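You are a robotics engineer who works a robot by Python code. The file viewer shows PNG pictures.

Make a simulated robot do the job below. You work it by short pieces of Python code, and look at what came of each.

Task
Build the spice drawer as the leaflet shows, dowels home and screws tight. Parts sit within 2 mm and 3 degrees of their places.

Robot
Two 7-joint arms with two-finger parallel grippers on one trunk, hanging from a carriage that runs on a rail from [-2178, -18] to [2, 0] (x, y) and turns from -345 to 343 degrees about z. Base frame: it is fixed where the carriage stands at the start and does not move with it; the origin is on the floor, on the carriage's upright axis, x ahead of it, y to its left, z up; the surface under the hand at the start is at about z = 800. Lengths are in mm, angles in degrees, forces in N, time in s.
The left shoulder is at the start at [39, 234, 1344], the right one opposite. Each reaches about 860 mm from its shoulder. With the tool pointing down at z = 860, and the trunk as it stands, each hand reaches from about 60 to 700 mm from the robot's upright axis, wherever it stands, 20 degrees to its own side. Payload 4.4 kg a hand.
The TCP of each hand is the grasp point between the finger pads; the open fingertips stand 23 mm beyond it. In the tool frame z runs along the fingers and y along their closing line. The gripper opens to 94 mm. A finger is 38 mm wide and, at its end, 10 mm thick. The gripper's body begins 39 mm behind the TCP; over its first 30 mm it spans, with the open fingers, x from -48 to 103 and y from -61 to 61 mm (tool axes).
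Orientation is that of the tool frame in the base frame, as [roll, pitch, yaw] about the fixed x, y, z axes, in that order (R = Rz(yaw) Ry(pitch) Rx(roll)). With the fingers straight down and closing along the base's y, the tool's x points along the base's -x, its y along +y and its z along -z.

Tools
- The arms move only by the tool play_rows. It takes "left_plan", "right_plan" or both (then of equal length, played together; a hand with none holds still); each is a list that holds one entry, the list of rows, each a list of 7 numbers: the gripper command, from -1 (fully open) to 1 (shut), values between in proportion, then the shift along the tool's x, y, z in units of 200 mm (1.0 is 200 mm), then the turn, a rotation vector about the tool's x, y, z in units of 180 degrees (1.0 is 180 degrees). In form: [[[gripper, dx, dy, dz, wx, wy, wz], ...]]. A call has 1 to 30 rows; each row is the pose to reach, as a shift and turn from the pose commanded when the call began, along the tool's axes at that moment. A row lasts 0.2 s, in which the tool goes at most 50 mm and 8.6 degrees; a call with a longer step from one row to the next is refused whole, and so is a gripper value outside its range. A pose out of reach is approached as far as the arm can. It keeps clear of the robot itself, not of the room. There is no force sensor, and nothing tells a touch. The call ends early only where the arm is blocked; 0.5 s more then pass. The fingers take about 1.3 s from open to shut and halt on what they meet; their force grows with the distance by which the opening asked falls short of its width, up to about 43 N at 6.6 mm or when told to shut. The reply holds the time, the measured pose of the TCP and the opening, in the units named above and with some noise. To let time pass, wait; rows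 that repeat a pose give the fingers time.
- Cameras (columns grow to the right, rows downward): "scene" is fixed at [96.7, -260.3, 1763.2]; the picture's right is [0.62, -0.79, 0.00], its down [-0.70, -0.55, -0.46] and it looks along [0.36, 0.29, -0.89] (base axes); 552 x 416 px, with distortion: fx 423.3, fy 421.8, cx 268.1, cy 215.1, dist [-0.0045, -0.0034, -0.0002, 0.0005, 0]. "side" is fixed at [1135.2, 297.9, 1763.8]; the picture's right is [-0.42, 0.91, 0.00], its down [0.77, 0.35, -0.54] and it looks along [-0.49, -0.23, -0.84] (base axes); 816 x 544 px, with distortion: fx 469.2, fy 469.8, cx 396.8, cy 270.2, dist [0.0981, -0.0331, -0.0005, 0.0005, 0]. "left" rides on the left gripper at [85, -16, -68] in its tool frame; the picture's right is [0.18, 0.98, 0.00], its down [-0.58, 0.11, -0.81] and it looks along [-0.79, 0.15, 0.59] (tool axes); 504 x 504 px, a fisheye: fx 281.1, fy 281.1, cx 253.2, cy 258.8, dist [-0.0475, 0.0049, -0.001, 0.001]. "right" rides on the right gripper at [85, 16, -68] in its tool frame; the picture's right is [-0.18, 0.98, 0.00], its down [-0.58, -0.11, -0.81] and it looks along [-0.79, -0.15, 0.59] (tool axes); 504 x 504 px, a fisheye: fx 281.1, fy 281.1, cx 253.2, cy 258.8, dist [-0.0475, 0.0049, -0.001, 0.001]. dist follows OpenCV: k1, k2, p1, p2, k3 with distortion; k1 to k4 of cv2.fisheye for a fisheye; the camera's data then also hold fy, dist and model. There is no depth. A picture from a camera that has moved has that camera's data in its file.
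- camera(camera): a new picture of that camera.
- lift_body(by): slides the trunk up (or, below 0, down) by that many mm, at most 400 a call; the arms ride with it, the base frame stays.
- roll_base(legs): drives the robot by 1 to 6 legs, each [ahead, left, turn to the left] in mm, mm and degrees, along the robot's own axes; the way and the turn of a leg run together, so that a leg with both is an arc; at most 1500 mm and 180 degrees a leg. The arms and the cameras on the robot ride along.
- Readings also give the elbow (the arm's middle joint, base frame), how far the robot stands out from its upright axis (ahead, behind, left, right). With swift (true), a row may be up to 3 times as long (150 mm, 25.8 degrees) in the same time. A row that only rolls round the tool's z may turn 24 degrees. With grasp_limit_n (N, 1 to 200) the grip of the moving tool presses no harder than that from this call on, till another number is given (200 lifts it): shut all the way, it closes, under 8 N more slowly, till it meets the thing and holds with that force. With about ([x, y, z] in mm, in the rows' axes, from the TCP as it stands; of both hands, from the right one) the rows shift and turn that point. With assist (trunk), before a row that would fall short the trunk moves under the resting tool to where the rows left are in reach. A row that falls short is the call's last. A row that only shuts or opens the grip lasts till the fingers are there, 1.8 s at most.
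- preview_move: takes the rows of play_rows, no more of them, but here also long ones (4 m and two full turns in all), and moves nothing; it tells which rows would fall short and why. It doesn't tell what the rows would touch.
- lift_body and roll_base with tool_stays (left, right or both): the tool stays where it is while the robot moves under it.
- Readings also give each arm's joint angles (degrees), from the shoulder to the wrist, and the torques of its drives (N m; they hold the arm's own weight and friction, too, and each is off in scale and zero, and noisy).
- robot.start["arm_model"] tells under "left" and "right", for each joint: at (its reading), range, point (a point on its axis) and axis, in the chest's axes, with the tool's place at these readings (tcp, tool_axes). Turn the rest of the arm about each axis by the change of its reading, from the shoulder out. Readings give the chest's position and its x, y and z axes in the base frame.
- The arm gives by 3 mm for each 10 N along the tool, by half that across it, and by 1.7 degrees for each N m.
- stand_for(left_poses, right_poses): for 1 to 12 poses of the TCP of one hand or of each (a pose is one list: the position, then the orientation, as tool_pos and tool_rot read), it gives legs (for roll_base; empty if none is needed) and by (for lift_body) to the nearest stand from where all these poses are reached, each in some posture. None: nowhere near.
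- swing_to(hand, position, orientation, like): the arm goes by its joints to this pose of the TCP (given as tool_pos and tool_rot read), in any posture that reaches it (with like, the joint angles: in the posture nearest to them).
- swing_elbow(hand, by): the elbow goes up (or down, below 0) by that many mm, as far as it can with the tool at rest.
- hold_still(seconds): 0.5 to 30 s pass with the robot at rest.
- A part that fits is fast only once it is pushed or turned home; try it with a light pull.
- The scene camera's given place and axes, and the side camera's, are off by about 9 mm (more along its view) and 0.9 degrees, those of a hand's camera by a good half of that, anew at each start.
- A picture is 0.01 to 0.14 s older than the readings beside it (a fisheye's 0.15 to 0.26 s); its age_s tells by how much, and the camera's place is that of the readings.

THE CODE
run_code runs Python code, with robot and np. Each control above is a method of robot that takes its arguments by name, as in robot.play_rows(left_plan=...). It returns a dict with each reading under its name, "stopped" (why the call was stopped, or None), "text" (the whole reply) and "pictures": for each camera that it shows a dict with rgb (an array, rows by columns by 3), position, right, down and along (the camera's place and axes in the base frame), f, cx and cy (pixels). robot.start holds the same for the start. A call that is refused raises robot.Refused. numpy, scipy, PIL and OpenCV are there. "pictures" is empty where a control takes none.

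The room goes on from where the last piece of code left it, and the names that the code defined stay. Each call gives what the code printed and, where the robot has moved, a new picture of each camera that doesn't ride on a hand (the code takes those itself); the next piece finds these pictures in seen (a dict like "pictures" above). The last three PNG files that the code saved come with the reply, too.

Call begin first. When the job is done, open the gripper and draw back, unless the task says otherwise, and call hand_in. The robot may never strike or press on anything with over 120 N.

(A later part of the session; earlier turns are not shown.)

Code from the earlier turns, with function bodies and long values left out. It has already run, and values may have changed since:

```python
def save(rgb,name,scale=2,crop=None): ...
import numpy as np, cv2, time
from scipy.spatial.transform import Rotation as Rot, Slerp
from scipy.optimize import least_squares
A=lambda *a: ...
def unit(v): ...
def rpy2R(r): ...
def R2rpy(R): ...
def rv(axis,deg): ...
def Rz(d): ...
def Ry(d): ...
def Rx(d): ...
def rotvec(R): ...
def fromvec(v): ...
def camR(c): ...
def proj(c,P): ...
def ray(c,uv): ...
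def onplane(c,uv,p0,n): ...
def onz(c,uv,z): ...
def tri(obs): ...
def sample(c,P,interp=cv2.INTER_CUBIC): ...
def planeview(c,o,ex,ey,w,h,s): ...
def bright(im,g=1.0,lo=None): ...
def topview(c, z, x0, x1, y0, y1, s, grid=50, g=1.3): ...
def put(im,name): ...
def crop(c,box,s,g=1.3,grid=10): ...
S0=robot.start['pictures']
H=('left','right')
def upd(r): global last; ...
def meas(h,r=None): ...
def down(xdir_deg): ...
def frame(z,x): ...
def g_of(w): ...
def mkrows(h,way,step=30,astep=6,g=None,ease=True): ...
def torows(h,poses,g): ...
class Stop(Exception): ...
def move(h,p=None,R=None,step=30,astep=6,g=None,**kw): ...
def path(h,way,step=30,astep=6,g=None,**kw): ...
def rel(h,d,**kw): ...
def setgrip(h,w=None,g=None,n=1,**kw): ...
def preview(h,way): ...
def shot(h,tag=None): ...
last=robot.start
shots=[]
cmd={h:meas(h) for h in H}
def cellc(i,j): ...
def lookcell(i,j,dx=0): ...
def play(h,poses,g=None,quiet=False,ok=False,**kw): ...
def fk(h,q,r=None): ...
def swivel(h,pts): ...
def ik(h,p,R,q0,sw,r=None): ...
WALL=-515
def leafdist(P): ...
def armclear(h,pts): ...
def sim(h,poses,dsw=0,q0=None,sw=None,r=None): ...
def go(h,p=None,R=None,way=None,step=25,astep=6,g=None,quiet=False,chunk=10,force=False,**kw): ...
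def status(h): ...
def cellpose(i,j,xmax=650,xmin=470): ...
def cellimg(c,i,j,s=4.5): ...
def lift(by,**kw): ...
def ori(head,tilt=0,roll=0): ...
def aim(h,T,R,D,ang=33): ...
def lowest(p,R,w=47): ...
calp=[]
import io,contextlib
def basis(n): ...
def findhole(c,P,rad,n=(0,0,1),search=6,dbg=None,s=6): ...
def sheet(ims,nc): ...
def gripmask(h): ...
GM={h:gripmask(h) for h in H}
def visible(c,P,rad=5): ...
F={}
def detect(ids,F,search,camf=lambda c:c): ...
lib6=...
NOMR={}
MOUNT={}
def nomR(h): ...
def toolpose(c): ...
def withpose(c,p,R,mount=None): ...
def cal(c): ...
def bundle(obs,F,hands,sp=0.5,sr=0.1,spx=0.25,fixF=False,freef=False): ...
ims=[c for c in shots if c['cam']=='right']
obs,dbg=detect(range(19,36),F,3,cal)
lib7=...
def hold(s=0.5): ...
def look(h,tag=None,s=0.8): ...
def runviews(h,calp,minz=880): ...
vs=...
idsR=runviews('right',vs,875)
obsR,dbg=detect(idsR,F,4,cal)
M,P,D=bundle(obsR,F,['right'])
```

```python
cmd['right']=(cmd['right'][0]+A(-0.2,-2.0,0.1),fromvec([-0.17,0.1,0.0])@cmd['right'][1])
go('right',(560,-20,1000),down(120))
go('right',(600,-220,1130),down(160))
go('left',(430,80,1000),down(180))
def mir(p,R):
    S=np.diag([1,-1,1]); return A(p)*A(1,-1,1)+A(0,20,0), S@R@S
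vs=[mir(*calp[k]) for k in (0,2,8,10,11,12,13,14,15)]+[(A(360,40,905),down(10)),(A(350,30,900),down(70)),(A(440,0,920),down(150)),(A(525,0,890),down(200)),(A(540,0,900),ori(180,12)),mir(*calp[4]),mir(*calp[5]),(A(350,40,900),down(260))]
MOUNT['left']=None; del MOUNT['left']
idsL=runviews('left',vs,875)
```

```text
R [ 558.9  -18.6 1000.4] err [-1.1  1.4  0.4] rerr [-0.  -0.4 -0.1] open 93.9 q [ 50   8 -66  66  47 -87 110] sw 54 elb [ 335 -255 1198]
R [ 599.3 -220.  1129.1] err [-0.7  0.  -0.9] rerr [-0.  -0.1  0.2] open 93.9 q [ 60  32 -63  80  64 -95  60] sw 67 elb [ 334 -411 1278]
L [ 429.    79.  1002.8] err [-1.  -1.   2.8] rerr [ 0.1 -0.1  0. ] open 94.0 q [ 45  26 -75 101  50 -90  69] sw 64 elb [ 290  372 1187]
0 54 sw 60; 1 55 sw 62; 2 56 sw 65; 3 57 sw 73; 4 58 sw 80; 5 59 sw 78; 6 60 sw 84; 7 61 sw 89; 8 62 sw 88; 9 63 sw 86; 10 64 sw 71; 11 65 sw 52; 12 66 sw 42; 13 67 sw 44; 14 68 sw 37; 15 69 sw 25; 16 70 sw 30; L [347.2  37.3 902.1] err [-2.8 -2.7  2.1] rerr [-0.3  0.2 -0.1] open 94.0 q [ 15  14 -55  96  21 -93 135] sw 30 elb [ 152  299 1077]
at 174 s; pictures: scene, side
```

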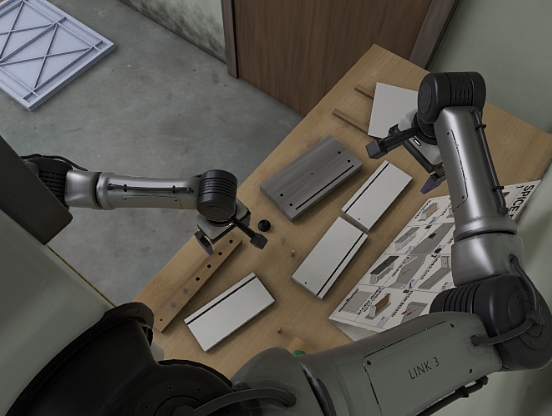

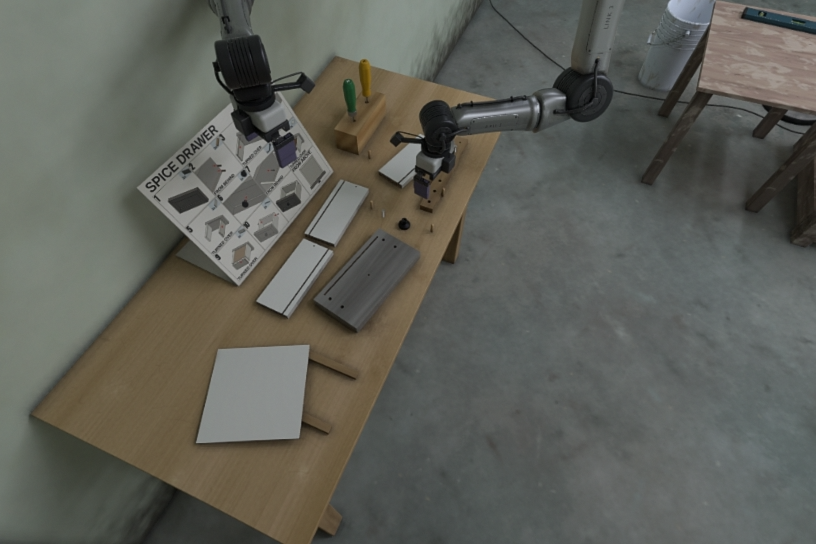

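```python
NOMR['left']=nomR('left'); MOUNT['left']=NOMR['left']
obsL,dbg=detect(idsL,F,9,cal); print(len(obsL))
M,P,D=bundle(obsL,F,['left'],fixF=True); MOUNT['left']=M['left']
obsL,dbg=detect(idsL,F,3,cal); print(len(obsL))
M,P,D=bundle(obsL,F,['left'])
for k in P: print(k,P[k]-F[k])
M,P,D=bundle(obsL+obsR,F,['left','right']); MOUNT.update(M); F.update(P)
for k in P: print(k,P[k])
E=A([np.r_[toolpose(shots[i])[0]+D[i][:3]-shots[i]['cmd'][0],rotvec(fromvec(D[i][3:])@toolpose(shots[i])[1]@shots[i]['cmd'][1].T)] for i in idsL]); print(E.mean(0),E.std(0))
for h,ids in (('left',idsL),('right',idsR)):
    X=[]
    for i in ids:
        c=shots[i]; tp=toolpose(c)[0]+D[i][:3]; r=dict(c['rd']); r['chest position']=[0,0,0]; r['chest axes']=np.eye(3)
        X.append(np.r_[c['tool'][0]-tp, fk(h,c['q'],r)[0]-tp, c['cmd'][0]-tp])
    print(h,A(X).mean(0),A(X).std(0))
```

```text
72
px rms 0.09513499739869524 cost 41.802432563693024 pose rms [0.35 0.39 0.33 0.03 0.03 0.04]
left mount [-0.58  0.27 -0.22  6.05  0.32 -3.71  0.    0.    0.  ] sd [0.08 0.04 0.03 0.26 0.21 0.25 0.   0.   0.  ]
74
px rms 0.07616520440115747 cost 18.91024442476846 pose rms [0.23 0.35 0.31 0.03 0.03 0.04]
left mount [-0.59  0.22 -0.16  6.49  0.26 -2.87  0.    0.    0.  ] sd [0.09 0.1  0.08 0.34 0.25 1.12 0.   0.   0.  ]
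f1 [-0.63  0.42 -1.29]
f2 [-0.6   0.47 -1.25]
fc [-0.27  0.26 -1.36]
f3 [-4.82 -0.77  2.65]
f4 [ 0.52  0.56 -2.02]
r1 [-1.03  0.82 -1.32]
r2 [-1.16  0.85 -1.34]
r3 [-1.29  0.85 -1.26]
r4 [-1.57  0.96 -1.35]
s1 [-1.27  0.22 -1.28]
s2 [-0.11 -0.48 -2.1 ]
px rms 0.07404981297751106 cost 46.89405496733536 pose rms [0.44 0.38 0.3  0.02 0.03 0.04]
left mount [-0.59  0.29 -0.21  6.28  0.19 -3.06  0.    0.    0.  ] sd [0.08 0.07 0.06 0.29 0.22 0.79 0.   0.   0.  ]
right mount [-0.35 -0.09 -0.28 -1.67 -0.02  5.72  0.    0.    0.  ] sd [0.08 0.07 0.06 0.26 0.22 0.79 0.   0.   0.  ]
f1 [528.79 -18.07 827.27]
f2 [535.88  17.2  827.24]
fc [635.73  -5.94 827.2 ]
f3 [729.9  -58.66 827.13]
f4 [736.74 -23.25 827.36]
r1 [361.27  36.63 818.29]
r2 [321.18  36.22 818.19]
r3 [281.09  35.83 818.15]
r4 [240.98  35.48 818.11]
s1 [ 390.89 -165.93  814.84]
s2 [ 608.41 -171.94  815.2 ]
[-1.51 -1.47  1.26 -0.12  0.07 -0.01] [0.31 0.45 0.49 0.11 0.11 0.13]
left [    0.06    -0.04    -0.01     1.59     0.05 -1429.26     1.51     1.47    -1.26] [0.48 0.46 0.54 0.34 0.41 0.77 0.31 0.45 0.49]
right [    0.03     0.06     0.03     1.61     0.41 -1429.1      0.49     1.84    -0.11] [0.67 0.46 0.36 0.26 0.3  0.66 0.5  0.31 0.46]
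at 174 s; pictures: none, as the robot has not moved
```

```python
cmd['left']=(cmd['left'][0]+A(-1.5,-1.5,1.25),fromvec([-0.12,0.07,0])@cmd['left'][1])
DD=D
def best(i):
    c=shots[i]; p,R=toolpose(c)
    if i in DD: p=p+DD[i][:3]; R=fromvec(DD[i][3:])@R
    return withpose(c,p,R)
def mosaic(cs,z,x0,x1,y0,y1,s,grid=20,g=1.3):
    u,v=np.meshgrid(np.arange(int((x1-x0)*s))/s,np.arange(int((y1-y0)*s))/s)
    P=np.stack([x0+u,y1-v,np.full_like(u,z)],-1); out=np.zeros(u.shape+(3,),np.uint8); bs=np.zeros(u.shape)
    for c in cs:
        uv=proj(c,P); d=P-c['position']; Dn=np.linalg.norm(d,axis=-1); sc=(-d[...,2]/Dn)/Dn
        ok=cv2.remap(GM[c['cam']],uv[...,0].astype(np.float32),uv[...,1].astype(np.float32),cv2.INTER_NEAREST)>0
        m=ok&(sc>bs); out[m]=sample(c,P)[m]; bs[m]=sc[m]
    im=bright(out,g).copy()
    for x in np.arange(np.ceil(x0/grid)*grid,x1,grid):
        uu=int(round((x-x0)*s)); cv2.putText(im,str(int(x)),(uu-10,12),0,0.35,(255,255,0),1)
        for y in np.arange(np.ceil(y0/grid)*grid,y1,grid): cv2.drawMarker(im,(uu,int(round((y1-y)*s))),(0,255,255),cv2.MARKER_CROSS,3,1)
    for y in np.arange(np.ceil(y0/grid)*grid,y1,grid): cv2.putText(im,str(int(y)),(2,int(round((y1-y)*s))+4),0,0.35,(255,255,0),1)
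    return im
cs=[best(i) for i in idsL+idsR]
put(mosaic(cs,815,100,860,-260,150,2,40),'a.png')
put(mosaic([best(i) for i in (49,44,53,45,52,69,54,58)],827.2,480,780,-100,100,4),'b.png')
```

```text
at 174 s; pictures: a.png, b.png
```

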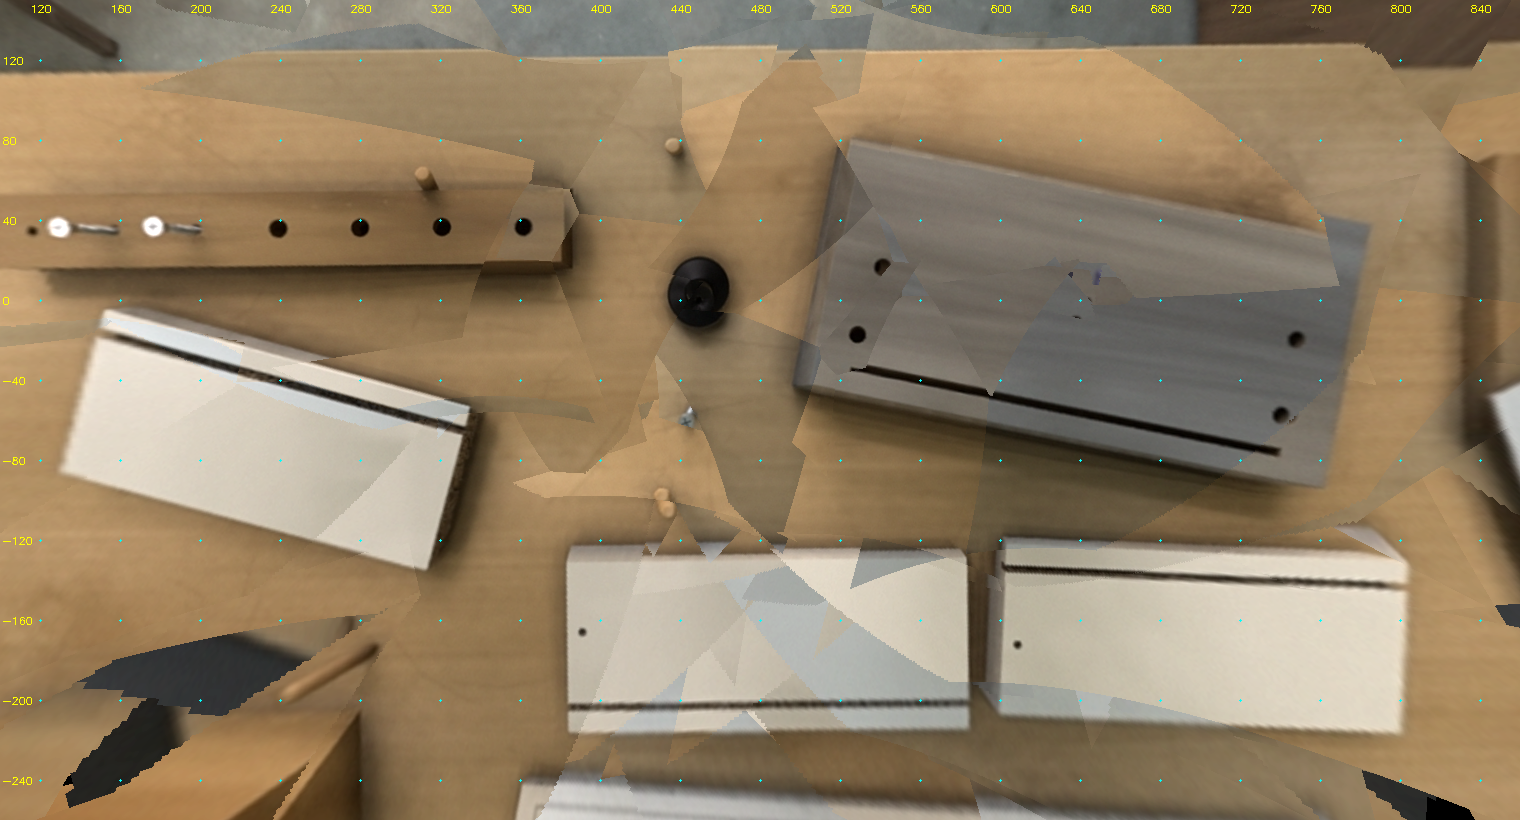

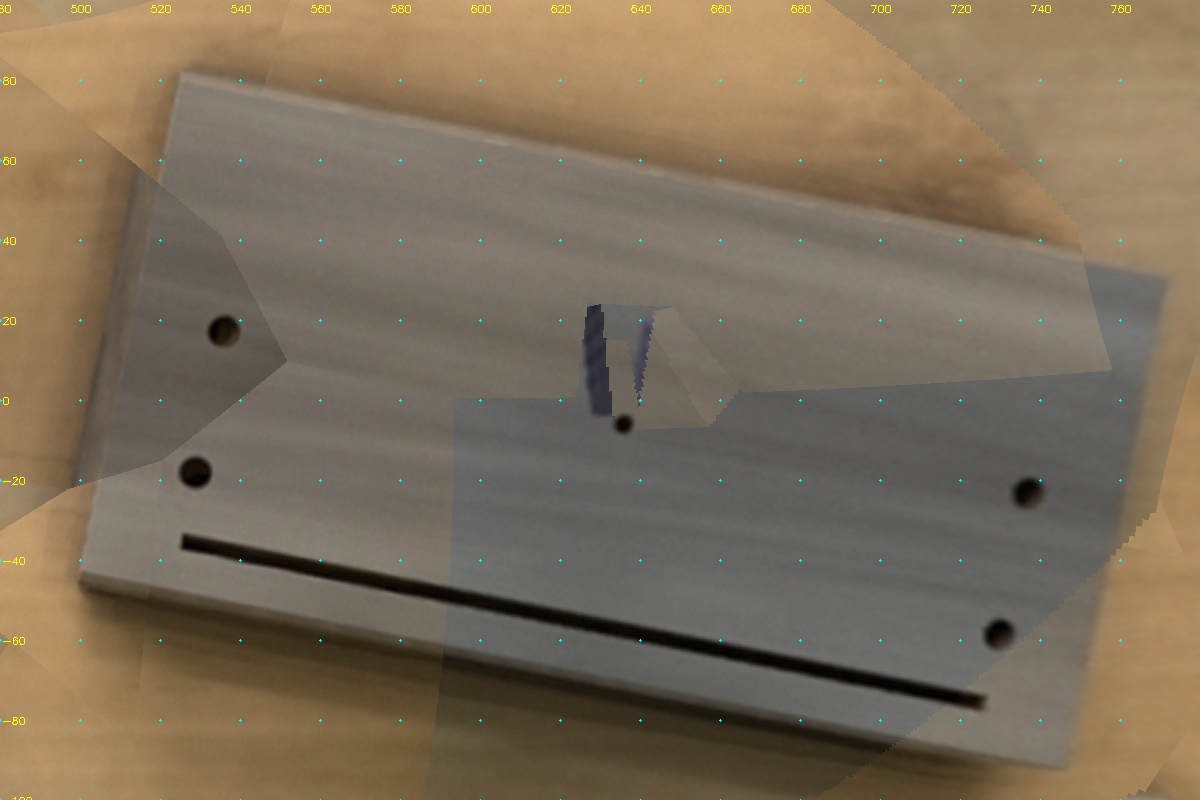

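```python
lib8 = r'''
def billboard(c,P,w=24,z0=-8,z1=48,s=5,g=1.3,axis=(0,0,1),tick=True,label=None):
    ax=unit(axis); d=A(P)-c['position']; d=unit(d-ax*(d@ax)); ex=np.cross(d,ax)
    im=bright(planeview(c,A(P)-ex*w/2+ax*z1,ex,-ax,w,z1-z0,s),g).copy()
    if tick:
        u=int(round(w/2*s))
        for z in range(int(np.ceil(z0/5)*5),int(z1),5):
            v=int(round((z1-z)*s)); cv2.line(im,(0,v),(6 if z%10==0 else 3,v),(0,255,255),1)
            if z%10==0: im[max(v-1,0):v+1,u]=(0,255,255)
        cv2.putText(im,label or str(c['id']),(8,10),0,0.35,(255,255,0))
    return im,ex
def ranked(cs,P,n,rad=12,minel=0.0):
    o=[]
    for c in cs:
        d=A(P)-c['position']; D=np.linalg.norm(d)
        if visible(c,A(P),rad) and visible(c,A(P)+A(0,0,30),rad): o.append((D/max(np.hypot(d[0],d[1])/D,0.05)**0.7,c['id'],c))
    return [c for _,_,c in sorted(o,key=lambda t:t[:2])[:n]]
'''
open('lib8.py','w').write(lib8); exec(lib8)
OB=dict(d1=A(437,75,800),d2=A(431,-98,800),d3=A(313,60,800),d4=A(276,-178,800),sc=A(444,-56,800))
rows=[]
for k,P in OB.items():
    v=ranked(cs,P,10,6); row=[billboard(c,P,28,-8,46,5,label='%s %d %d'%(k,c['id'],np.degrees(np.arctan2(*(P-c['position'])[1::-1]))))[0] for c in v]
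    while len(row)<10: row.append(np.zeros((270,140,3),np.uint8))
    rows+=row
put(sheet(rows,10),'a.png')
P=A(449,5,800); put(sheet([billboard(c,P,50,-16,44,6)[0] for c in ranked(cs,P,8,18)],4),'b.png')
```

```text
at 174 s; pictures: a.png, b.png
```

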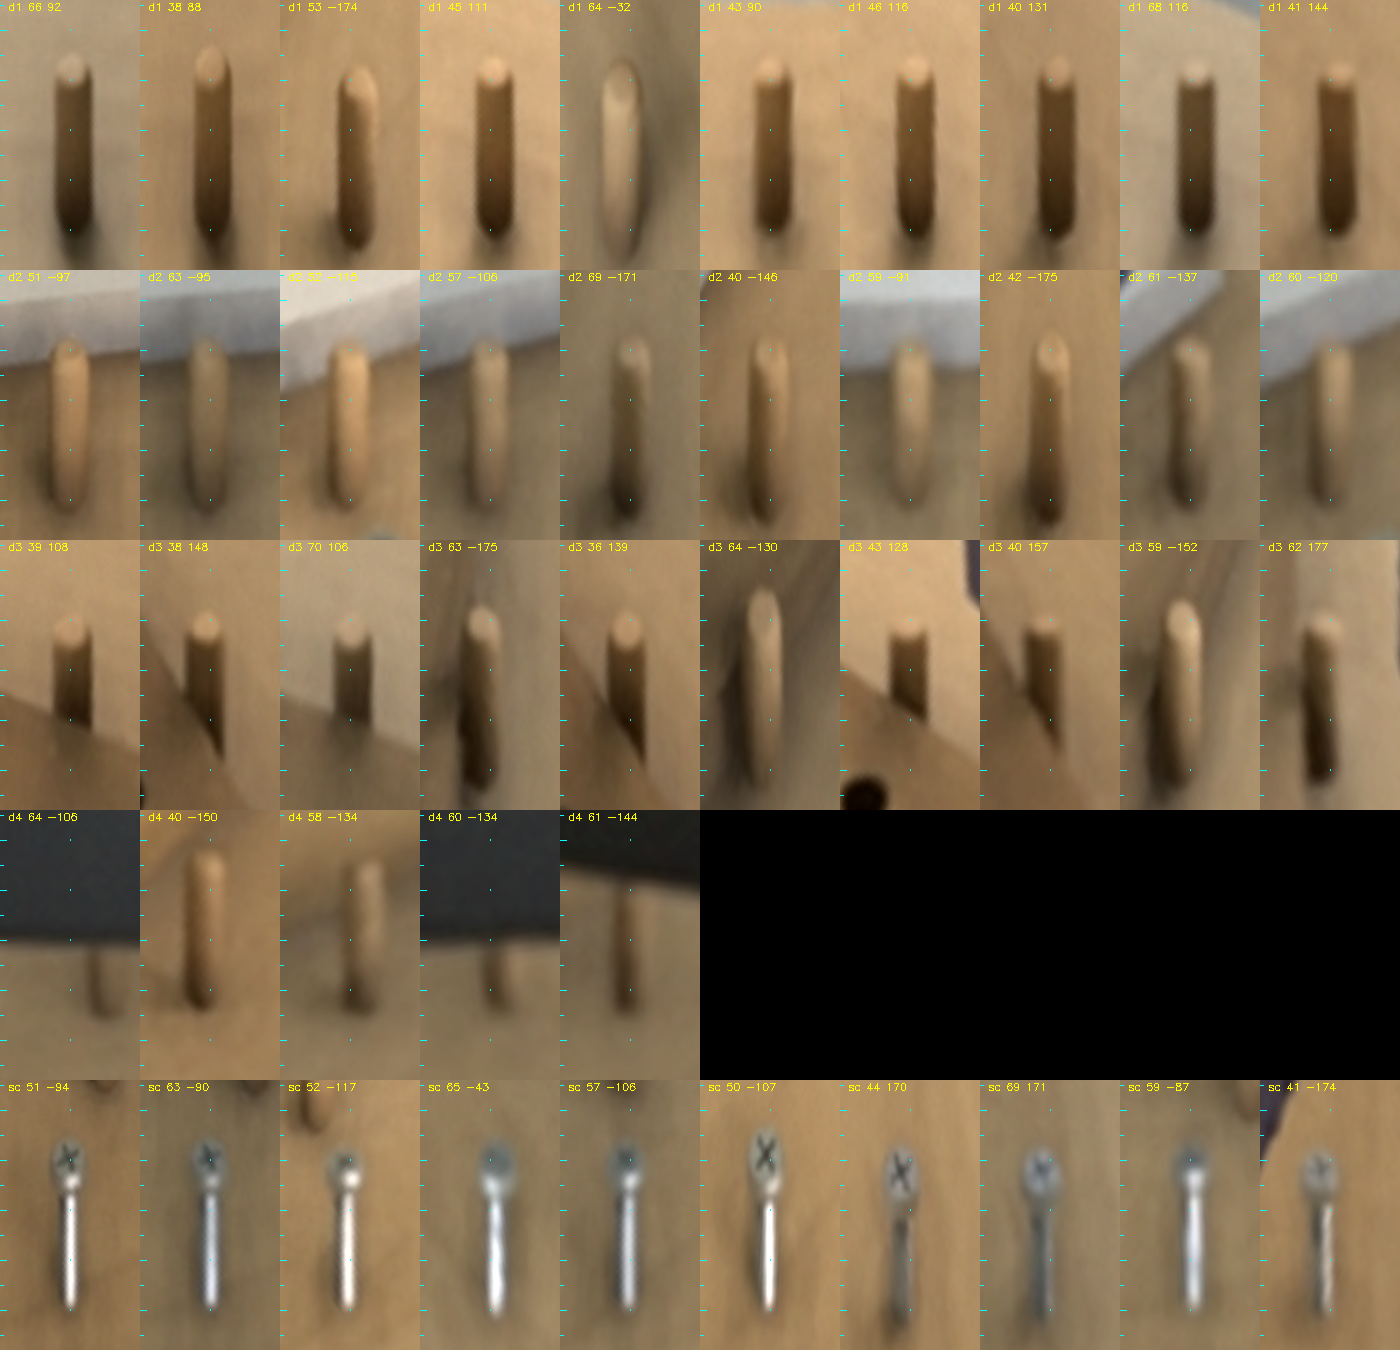

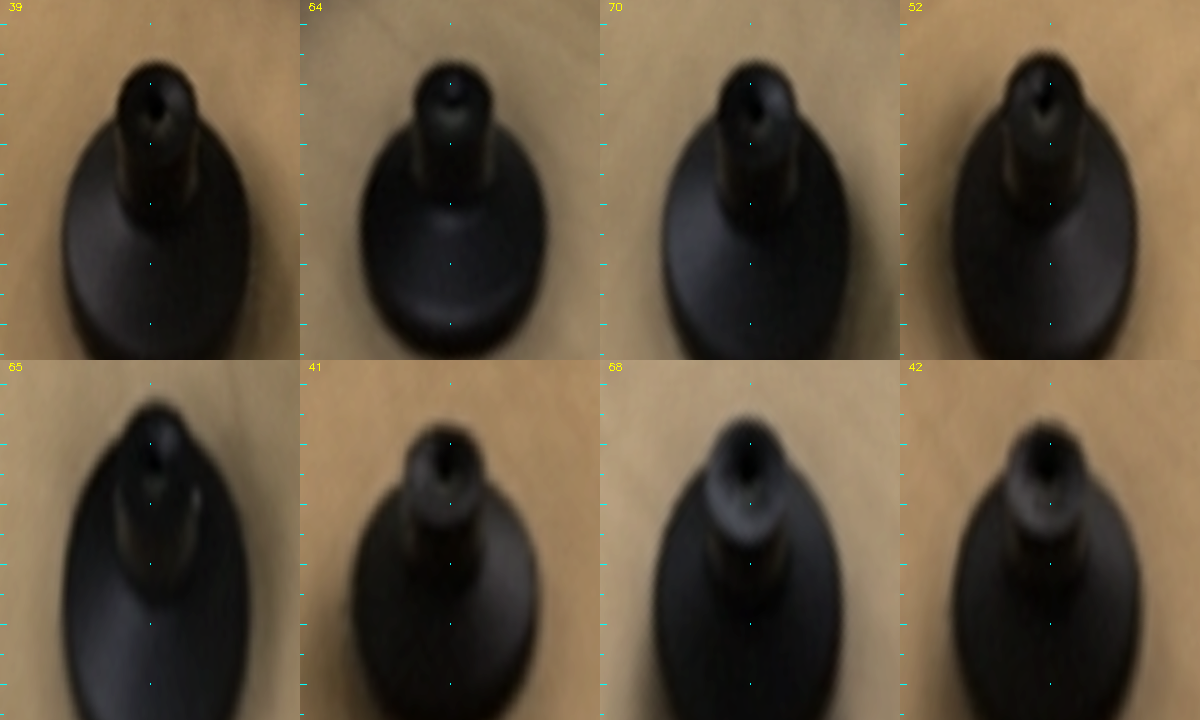

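```python
go('left',(347,37,1000),down(240))
go('left',(430,200,1080),down(180))
go('right',(580,-170,1110),down(160))
for i in range(4):
    play('left',[cmd['left']],quiet=True); print(last['right_tool_pos'],last['right_tool_rot'],end=' | ')
print()
for i in range(4):
    play('left',[(cmd['left'][0]+A(0,0,1-2*(i%2)),cmd['left'][1])],quiet=True); print(last['right_tool_pos'],last['right_tool_rot'],end=' | ')
print()
def turn(deg,ahead=0,**kw):
    c0=A(last['robot x, y, heading'])
    r=upd(robot.roll_base(legs=[[ahead,0,deg]],**kw)); hold(0.8)
    print([l for l in r['text'].split('\n') if not l.startswith(('left','right'))])
    for h in H: cmd[h]=meas(h); status(h)
    if r['stopped']: raise Stop('roll')
turn(45)
```

```text
L [ 347.5   36.8 1000.4] err [ 0.5 -0.2  0.4] rerr [0.2 0.3 0. ] open 94.0 q [  22   17  -58  110   29 -107  124] sw 35 elb [ 196  315 1097]
L [ 431.4  200.6 1079.4] err [ 1.4  0.6 -0.6] rerr [ 0.   0.1 -0.3] open 94.0 q [ 39  41 -56 114  55 -99  58] sw 63 elb [ 241  463 1208]
R [ 579.9 -169.9 1109.5] err [-0.1  0.1 -0.5] rerr [-0.1  0.   0. ] open 93.9 q [ 58  29 -65  83  62 -94  67] sw 66 elb [ 339 -388 1261]
[580.0, -170.0, 1109.6] [-179.9, 0.1, 160.2] | [580.0, -170.0, 1109.7] [-180.0, 0.1, 160.2] | [580.0, -170.0, 1109.7] [-180.0, 0.1, 160.2] | [580.0, -170.0, 1109.7] [-179.9, 0.1, 160.2] | 
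[580.0, -170.1, 1109.7] [-179.9, 0.1, 160.2] | [580.0, -170.0, 1109.6] [-179.9, 0.1, 160.2] | [580.0, -170.0, 1109.7] [-179.9, 0.1, 160.2] | [580.0, -170.0, 1109.6] [-179.9, 0.1, 160.2] | 
['time: 184.7', 'trunk travel left (down, up): [-566.0, 204.0]', 'robot x, y, heading: [-3.0, -2.7, 45.2]', 'stands out: [636.0, 94.0, 542.0, 471.0]', 'chest position: [-0.3, 0.5, 1428.8]', 'chest axes: [[0.7052, 0.709, 0.0], [-0.709, 0.7052, -0.0001], [-0.0001, 0.0001, 1.0]]']
L [ 162.3  447.7 1080.3] err [0. 0. 0.] rerr [0. 0. 0.] open 94.0 q [ 39  41 -56 114  55 -99  58] sw 63 elb [-158  497 1206]
R [ 530.7  292.2 1110. ] err [0. 0. 0.] rerr [0. 0. 0.] open 93.9 q [ 58  29 -65  83  62 -94  67] sw 66 elb [ 513  -37 1263]
at 186 s; pictures: scene, side
```

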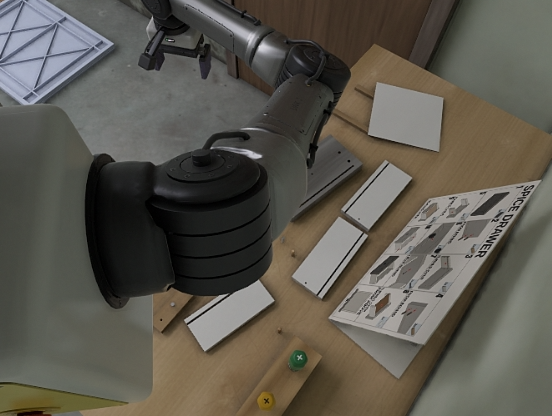

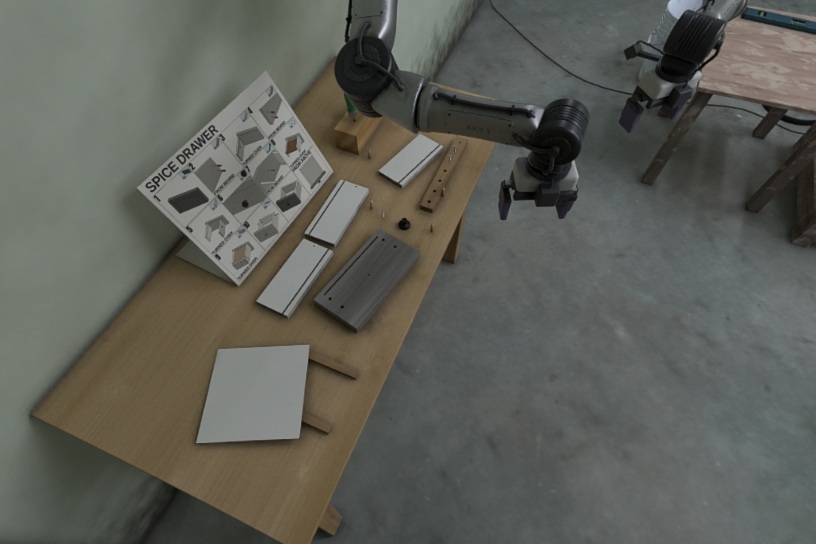

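```python
go('right',(720,0,1050),down(180))
ids=runviews('right',[(A(760,-20,960),down(180)),(A(760,-100,950),ori(190,-15)),(A(700,-40,900),down(180)),(A(740,40,950),ori(160,-20))])
for i,n in zip(ids[:2]+ids[3:],'abc'): save(bright(shots[i]['rgb'],1.4),n+'.png',2,(0,0,504,340))
```

```text
R [ 718.5    1.  1048.2] err [-1.5  1.  -1.8] rerr [-0.2 -0.2  0.1] open 93.9 q [ 42  60 -54  78  70 -78  57] sw 83 elb [ 524 -248 1288]
0 71 sw 84; 1 72 sw 97; 2 73 sw 91; 3 74 sw 81; R [738.4  39.9 950.5] err [-1.6 -0.1  0.5] rerr [ 0.  -0.2  0. ] open 93.9 q [ 40  47 -59  66  43 -67  87] sw 81 elb [ 510 -182 1230]
at 198 s; pictures: scene, side, a.png, b.png, c.png
```

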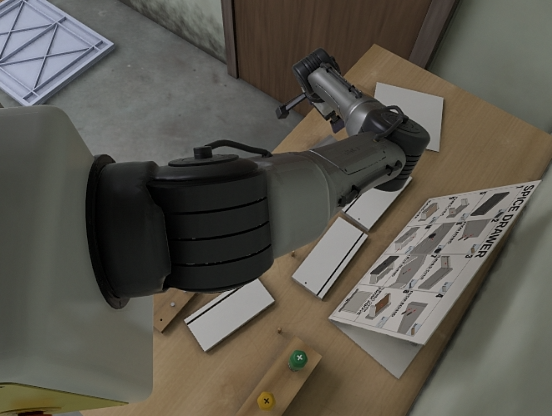

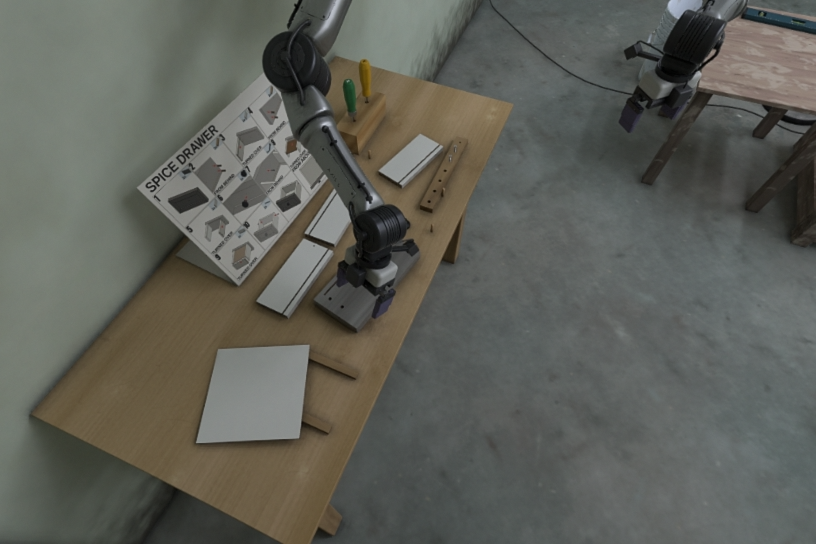

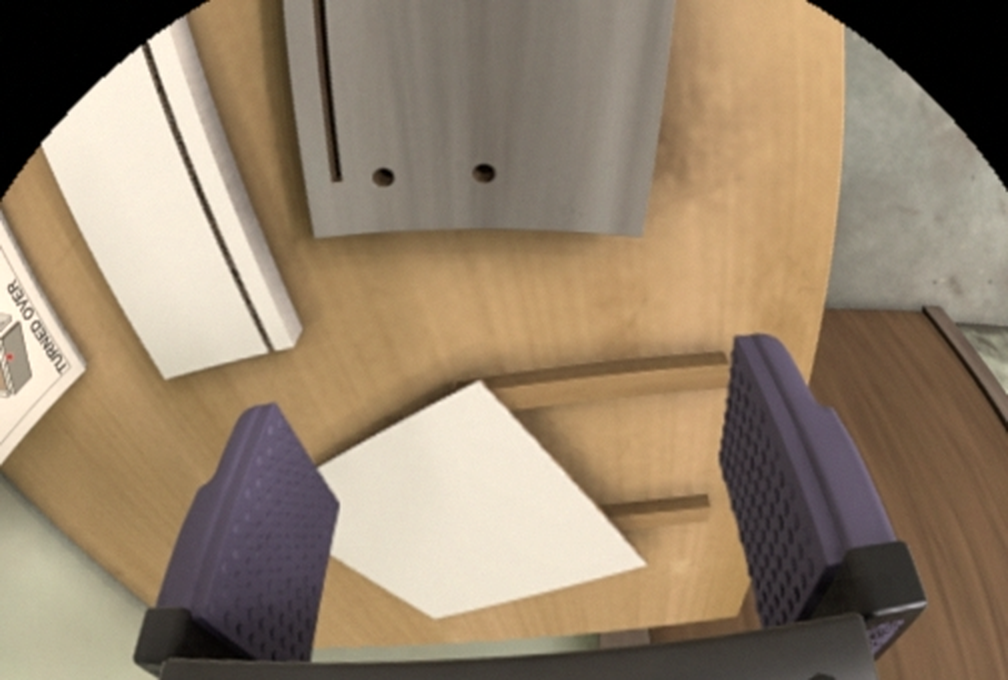

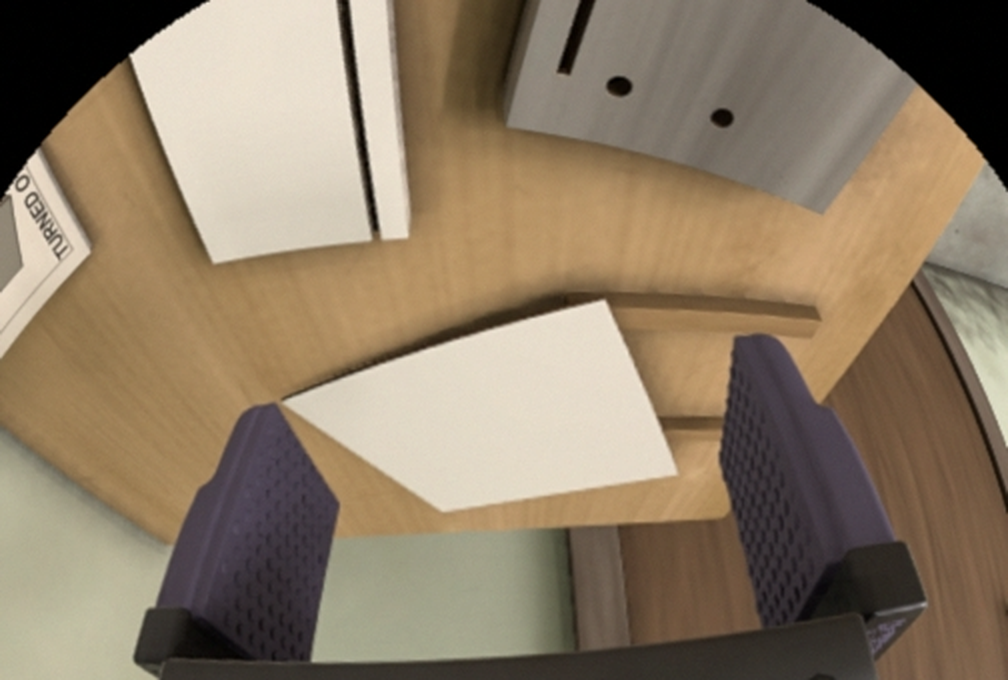

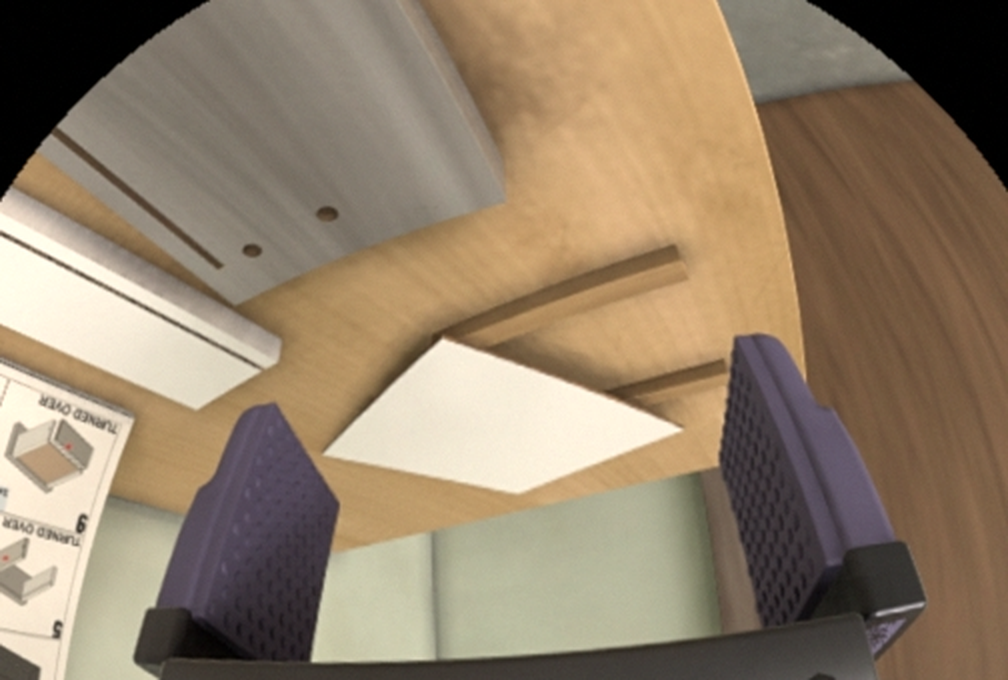

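```python
a,b,c=[cal(shots[i]) for i in (71,72,74)]
BC={}
for k,o in dict(near=[(a,(240.5,190.2)),(b,(302.5,149.5)),(c,(221.5,168.7))],left=[(b,(141,200)),(c,(162,227))],right=[(a,(323.5,281.7)),(b,(338.5,237)),(c,(341.5,214.5))],far=[(a,(217.5,308.5)),(b,(221.5,255.5)),(c,(259.5,246))],bat1=[(a,(363,182)),(b,(409.5,159)),(c,(341,129))],bat1b=[(a,(362,176)),(b,(406.5,153)),(c,(338,122.5))]).items():
    BC[k]=tri(o); print(k,BC[k])
for p,q in (('near','left'),('near','right'),('right','far'),('left','far')): print(p,q,np.linalg.norm(BC[p][0]-BC[q][0]))
o2,dbg=detect([71,72,73,74],F,3,cal); print([(o[0],o[1],(o[3]['P']-F[o[1]]).round(1)) for o in o2])
# screwdriver tops from the fixed cameras, after correcting those by known holes
sc=seen['scene']; sd=S0['side']
put(crop(S0['side'],(290,40,470,350),4,1.5,20),'a.png')
```

```text
near (array([844.24, -48.42, 816.01]), [0.68, 0.38, 0.38])
left (array([ 929.49, -230.22,  802.92]), [0.63, 0.48])
right (array([1020.89,   32.53,  822.24]), [0.77, 0.38, 0.38])
far (array([1107.01, -148.34,  808.15]), [0.09, 0.07, 0.04])
bat1 (array([855.56,  75.34, 808.59]), [0.62, 0.72, 0.37])
bat1b (array([854.7 ,  75.24, 800.33]), [0.86, 0.66, 0.56])
near left 201.22418344408956
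near right 194.41149294731608
right far 200.8261173736949
left far 195.56350980732253
[(71, 'f3', array([ 0.2, -0.8,  0. ])), (71, 'f4', array([ 0.4, -0.8,  0. ])), (72, 'f3', array([-0.1, -1.1,  0. ])), (72, 'f4', array([-0.1, -1.4,  0. ])), (73, 'fc', array([ 0.9, -0.2,  0. ])), (73, 'f3', array([ 0.3, -0.3,  0. ])), (73, 'f4', array([ 0.4, -0.2,  0. ])), (74, 'f3', array([-0. , -1.3,  0. ])), (74, 'f4', array([ 0.1, -1.2,  0. ]))]
at 198 s; pictures: a.png
```

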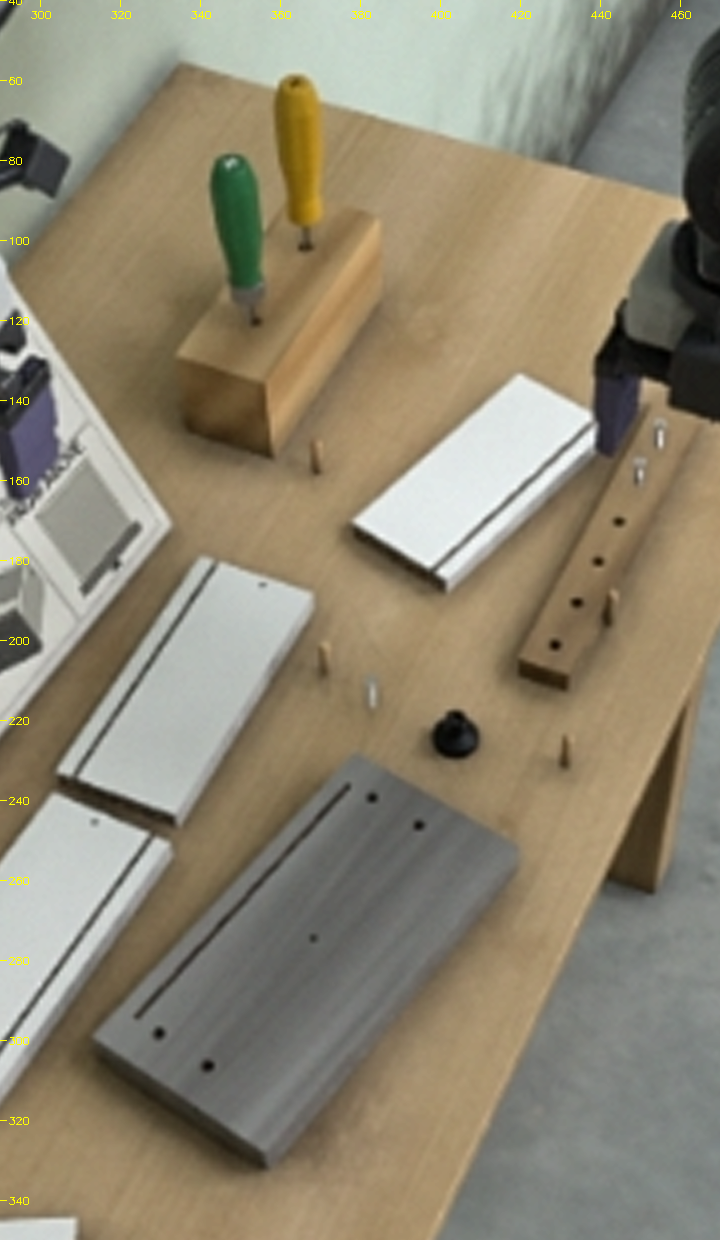

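```python
def fitfixed(c,pairs):
    R0=camR(c)
    def mk(x):
        Q=R0@fromvec(x[:3]); d=dict(c); d.update(position=c['position']+x[3:],right=Q[:,0],down=Q[:,1],along=Q[:,2]); return d
    f=least_squares(lambda x:np.r_[np.concatenate([(proj(mk(x),P)-uv)/0.4 for P,uv in pairs]),x[:3]/0.9,x[3:]/9],np.zeros(6))
    print(f.x,np.sqrt(np.mean(f.fun[:-6]**2))*0.4); d=mk(f.x); return {k:d[k] for k in('position','right','down','along')}
sp=dict(f1=(382.9,239.2),f2=(394.6,246.2),fc=(368.2,274.4),f3=(329.8,298.2),f4=(341.8,306.4),r1=(428.5,201.1),r2=(434,190.5),r3=(439.4,180),r4=(444.6,170.2),s1=(355.3,186),s2=(313.6,245.4))
FIX={'side':fitfixed(S0['side'],[(F[k],A(v)) for k,v in sp.items()])}
tv=dict(f1=(551,22),f2=(559,60),fc=(662,36),f3=(759,-19),f4=(767,18),r1=(375,77),r2=(334,77),r3=(292,76),r4=(251,76),s1=(403,-132),s2=(625,-138))
FIX['scene']=fitfixed(S0['scene'],[(F[k],proj(S0['scene'],A(v[0],v[1],800))) for k,v in tv.items()])
def fx(name,c=None):
    d=dict(c or robot.camera(camera=name)['pictures'][name]); d.update(FIX[name]); d['cam']=name; d['id']=name; return d
sd=fx('side',S0['side']); sc=fx('scene',S0['scene'])
print(tri([(sd,(347.5,79.8)),(sc,(299,358))]),tri([(sd,(363.5,60.3)),(sc,(265.5,401.5))]))
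print(tri([(sd,(120+52/3,40+443/3)),(sc,(542,180))]))
go('right',(640,20,930),down(180)); setgrip('right',g=1); c=look('right','closed'); 
def mark(c,Ps,box,s,g=1.5,col=(0,255,0),lines=()):
    im=crop(c,box,s,g,grid=10)
    for P in Ps:
        u,v=(proj(c,P)-A(box[:2]))*s; cv2.drawMarker(im,(int(round(u)),int(round(v))),col,cv2.MARKER_CROSS,7,1)
    for P,Q in lines:
        uv=(proj(c,A(P)+np.linspace(0,1,16)[:,None]*(A(Q)-A(P)))-A(box[:2]))*s
        cv2.polylines(im,[(uv*16).round().astype(np.int32)],False,col,1,cv2.LINE_AA,4)
    return im
p,R=c['T']; put(mark(c,[p+R@A(x,0,z) for x in(-19,-10,0,10,19) for z in (23,13,0)],(190,140,330,300),6,2.2),'a.png')
```

```text
[-0.23  0.13  0.69  5.15  1.63  9.13] 0.10271430405957221
[-0.92  0.91 -0.45 -4.55 -8.59 -0.42] 0.11567178142485762
(array([ 217.02, -257.5 ,  995.91]), [0.46, 0.69]) (array([ 126.78, -255.46,  994.81]), [0.64, 1.03])
(array([ 767.01, -430.62, 1064.56]), [1.3, 1.28])
R [638.8  20.7 930.2] err [-1.2  0.7  0.2] rerr [-0.  -0.  -0.1] open 93.9 q [ 33  54 -60  79  63 -66  67] sw 87 elb [ 498 -239 1236]
R [638.3  20.5 931.1] err [-1.7  0.5  1.1] rerr [-0.  -0.  -0.1] open 0.0 q [ 33  54 -60  79  63 -66  67] sw 87 elb [ 498 -239 1236]
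at 202 s; pictures: scene, side, a.png
```

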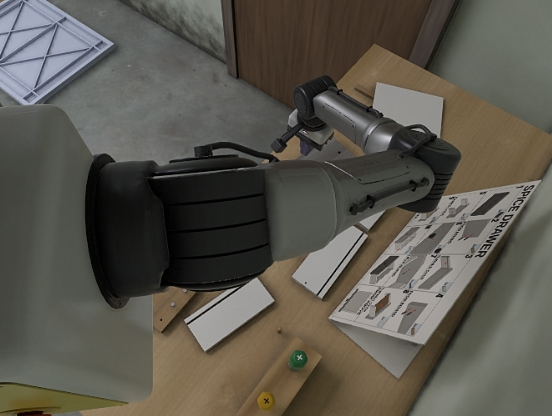

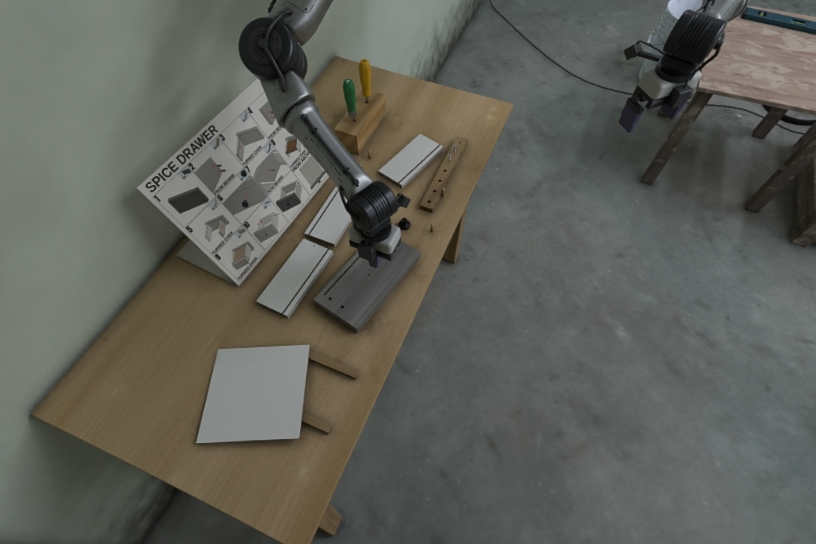

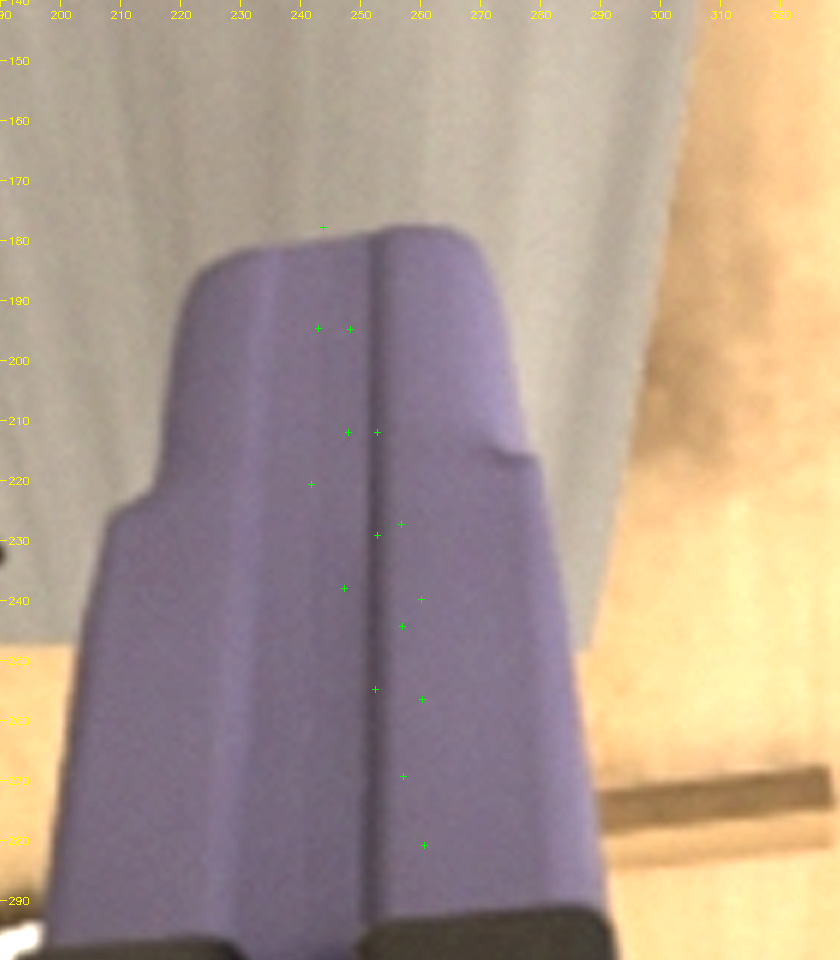

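```python
lib9 = r'''
def armclear(h,pts):
    s=np.linspace(0,1,8)[:,None]
    up=pts[1]+(pts[3]-pts[1])*s; fo=pts[3]+(pts[5]-pts[3])*s
    rad=np.r_[np.linspace(90,70,4),np.linspace(70,85,4),85,70,60,55,55,55,55,65]
    P=np.vstack([up,fo])
    tb=np.where((P[:,1]<125+rad),P[:,2]-800-rad,999)
    drv=np.linalg.norm(P-np.stack([np.clip(P[:,0],127,217),np.full(len(P),-257),np.clip(P[:,2],800,985)],1),axis=1)-rad-20
    return dict(wall=(P[:,1]-rad-WALL).min(),leaf=(leafdist(P)-rad).min(),table=tb.min(),drv=drv.min())
def jac(h):
    P,Q,pts,ax=fk(h,last[h+'_joint angles']); return np.vstack([np.cross(ax,P-pts).T/1000,ax.T])
def step(h,p=None,R=None,s=0.5,g=None,mm=3,**kw):
    r=play(h,mkrows(h,[(p,R)],mm,2),g,quiet=True,**kw)
    if s: hold(s)
    pm,Rm=meas(h); return pm-cmd[h][0], rotvec(Rm@cmd[h][1].T)
'''
open('lib9.py','w').write(lib9); exec(lib9)
go('right',(640,30,862),step=15)
for z in [858,856,854,853,852,851,850,849,848,847,846,848,850,852,856,862]:
    e,w=step('right',(640,30,z)); print(z,meas('right')[0],e,w,last['right_joint torques'],last['chest position'][2])
```

```text
R [637.7  30.2 860.7] err [-2.3  0.2 -1.3] rerr [-0.  -0.  -0.1] open 0.0 q [ 32  46 -60  65  61 -60  62] sw 85 elb [ 484 -197 1201]
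858 [638.8  29.8 858.9] [-1.2 -0.2  0.9] [-0.  -0.  -0.1] [14.69, 9.13, 3.25, 0.13, 0.71, -0.44, -0.05] 1429.4
856 [639.2  31.5 857.2] [-0.8  1.5  1.2] [-0.  -0.  -0.1] [14.72, 9.15, 3.33, 0.32, 0.71, -0.4, -0.11] 1429.4
854 [637.   31.6 854.7] [-3.   1.6  0.7] [-0.  -0.  -0.1] [14.75, 9.34, 3.61, 0.16, 0.77, -0.41, -0.06] 1429.4
853 [638.2  30.3 852.5] [-1.8  0.3 -0.5] [-0.  -0.  -0.1] [14.63, 8.93, 3.22, 0.2, 0.72, -0.42, -0.08] 1429.4
852 [638.6  30.1 851.7] [-1.4  0.1 -0.3] [-0.  -0.  -0.1] [14.56, 9.37, 3.42, -0.16, 0.72, -0.44, -0.1] 1429.4
851 [638.4  32.  851.5] [-1.6  2.   0.5] [-0.  -0.  -0.1] [14.86, 9.11, 3.17, 0.15, 0.73, -0.45, -0.1] 1429.4
850 [638.7  32.2 848.9] [-1.3  2.2 -1.1] [-0.  -0.  -0.1] [14.82, 8.71, 3.49, -0.09, 0.74, -0.43, -0.11] 1429.4
849 [638.7  32.2 848.9] [-1.3  2.2 -0.1] [-0.  -0.  -0.1] [14.75, 8.94, 3.55, -0.08, 0.73, -0.47, -0.14] 1429.4
848 [639.4  32.5 848.9] [-0.6  2.5  0.9] [-0.  -0.  -0.2] [13.83, 8.55, 2.5, -0.79, 0.56, 0.02, -0.06] 1429.4
847 [639.4  32.5 848.9] [-0.6  2.5  1.9] [-0.  -0.  -0.2] [12.83, 8.34, 2.5, -1.19, 0.4, 0.09, -0.13] 1429.4
846 [639.6  29.9 850. ] [-0.4 -0.1  4. ] [-0.  -0.  -0.2] [12.2, 8.23, 2.08, -1.39, 0.35, 0.17, -0.09] 1429.4
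848 [639.6  29.9 850. ] [-0.4 -0.1  2. ] [-0.  -0.  -0.2] [13.47, 8.21, 2.73, -0.91, 0.52, -0.11, -0.1] 1429.4
850 [638.6  30.4 849.3] [-1.4  0.4 -0.7] [-0.  -0.  -0.1] [15.1, 8.53, 3.38, 0.11, 0.75, -0.42, -0.11] 1429.4
852 [638.4  30.2 852.6] [-1.6  0.2  0.6] [-0.  -0.  -0.1] [14.65, 8.54, 3.44, 0.04, 0.77, -0.38, -0.09] 1429.4
856 [637.9  29.5 856.3] [-2.1 -0.5  0.3] [-0.  -0.  -0.1] [14.67, 8.46, 3.3, 0.0, 0.75, -0.39, -0.04] 1429.4
862 [638.6  30.6 860.7] [-1.4  0.6 -1.3] [-0.  -0.  -0.1] [15.06, 8.57, 3.49, -0.13, 0.76, -0.44, -0.08] 1429.4
at 220 s; pictures: scene, side
```

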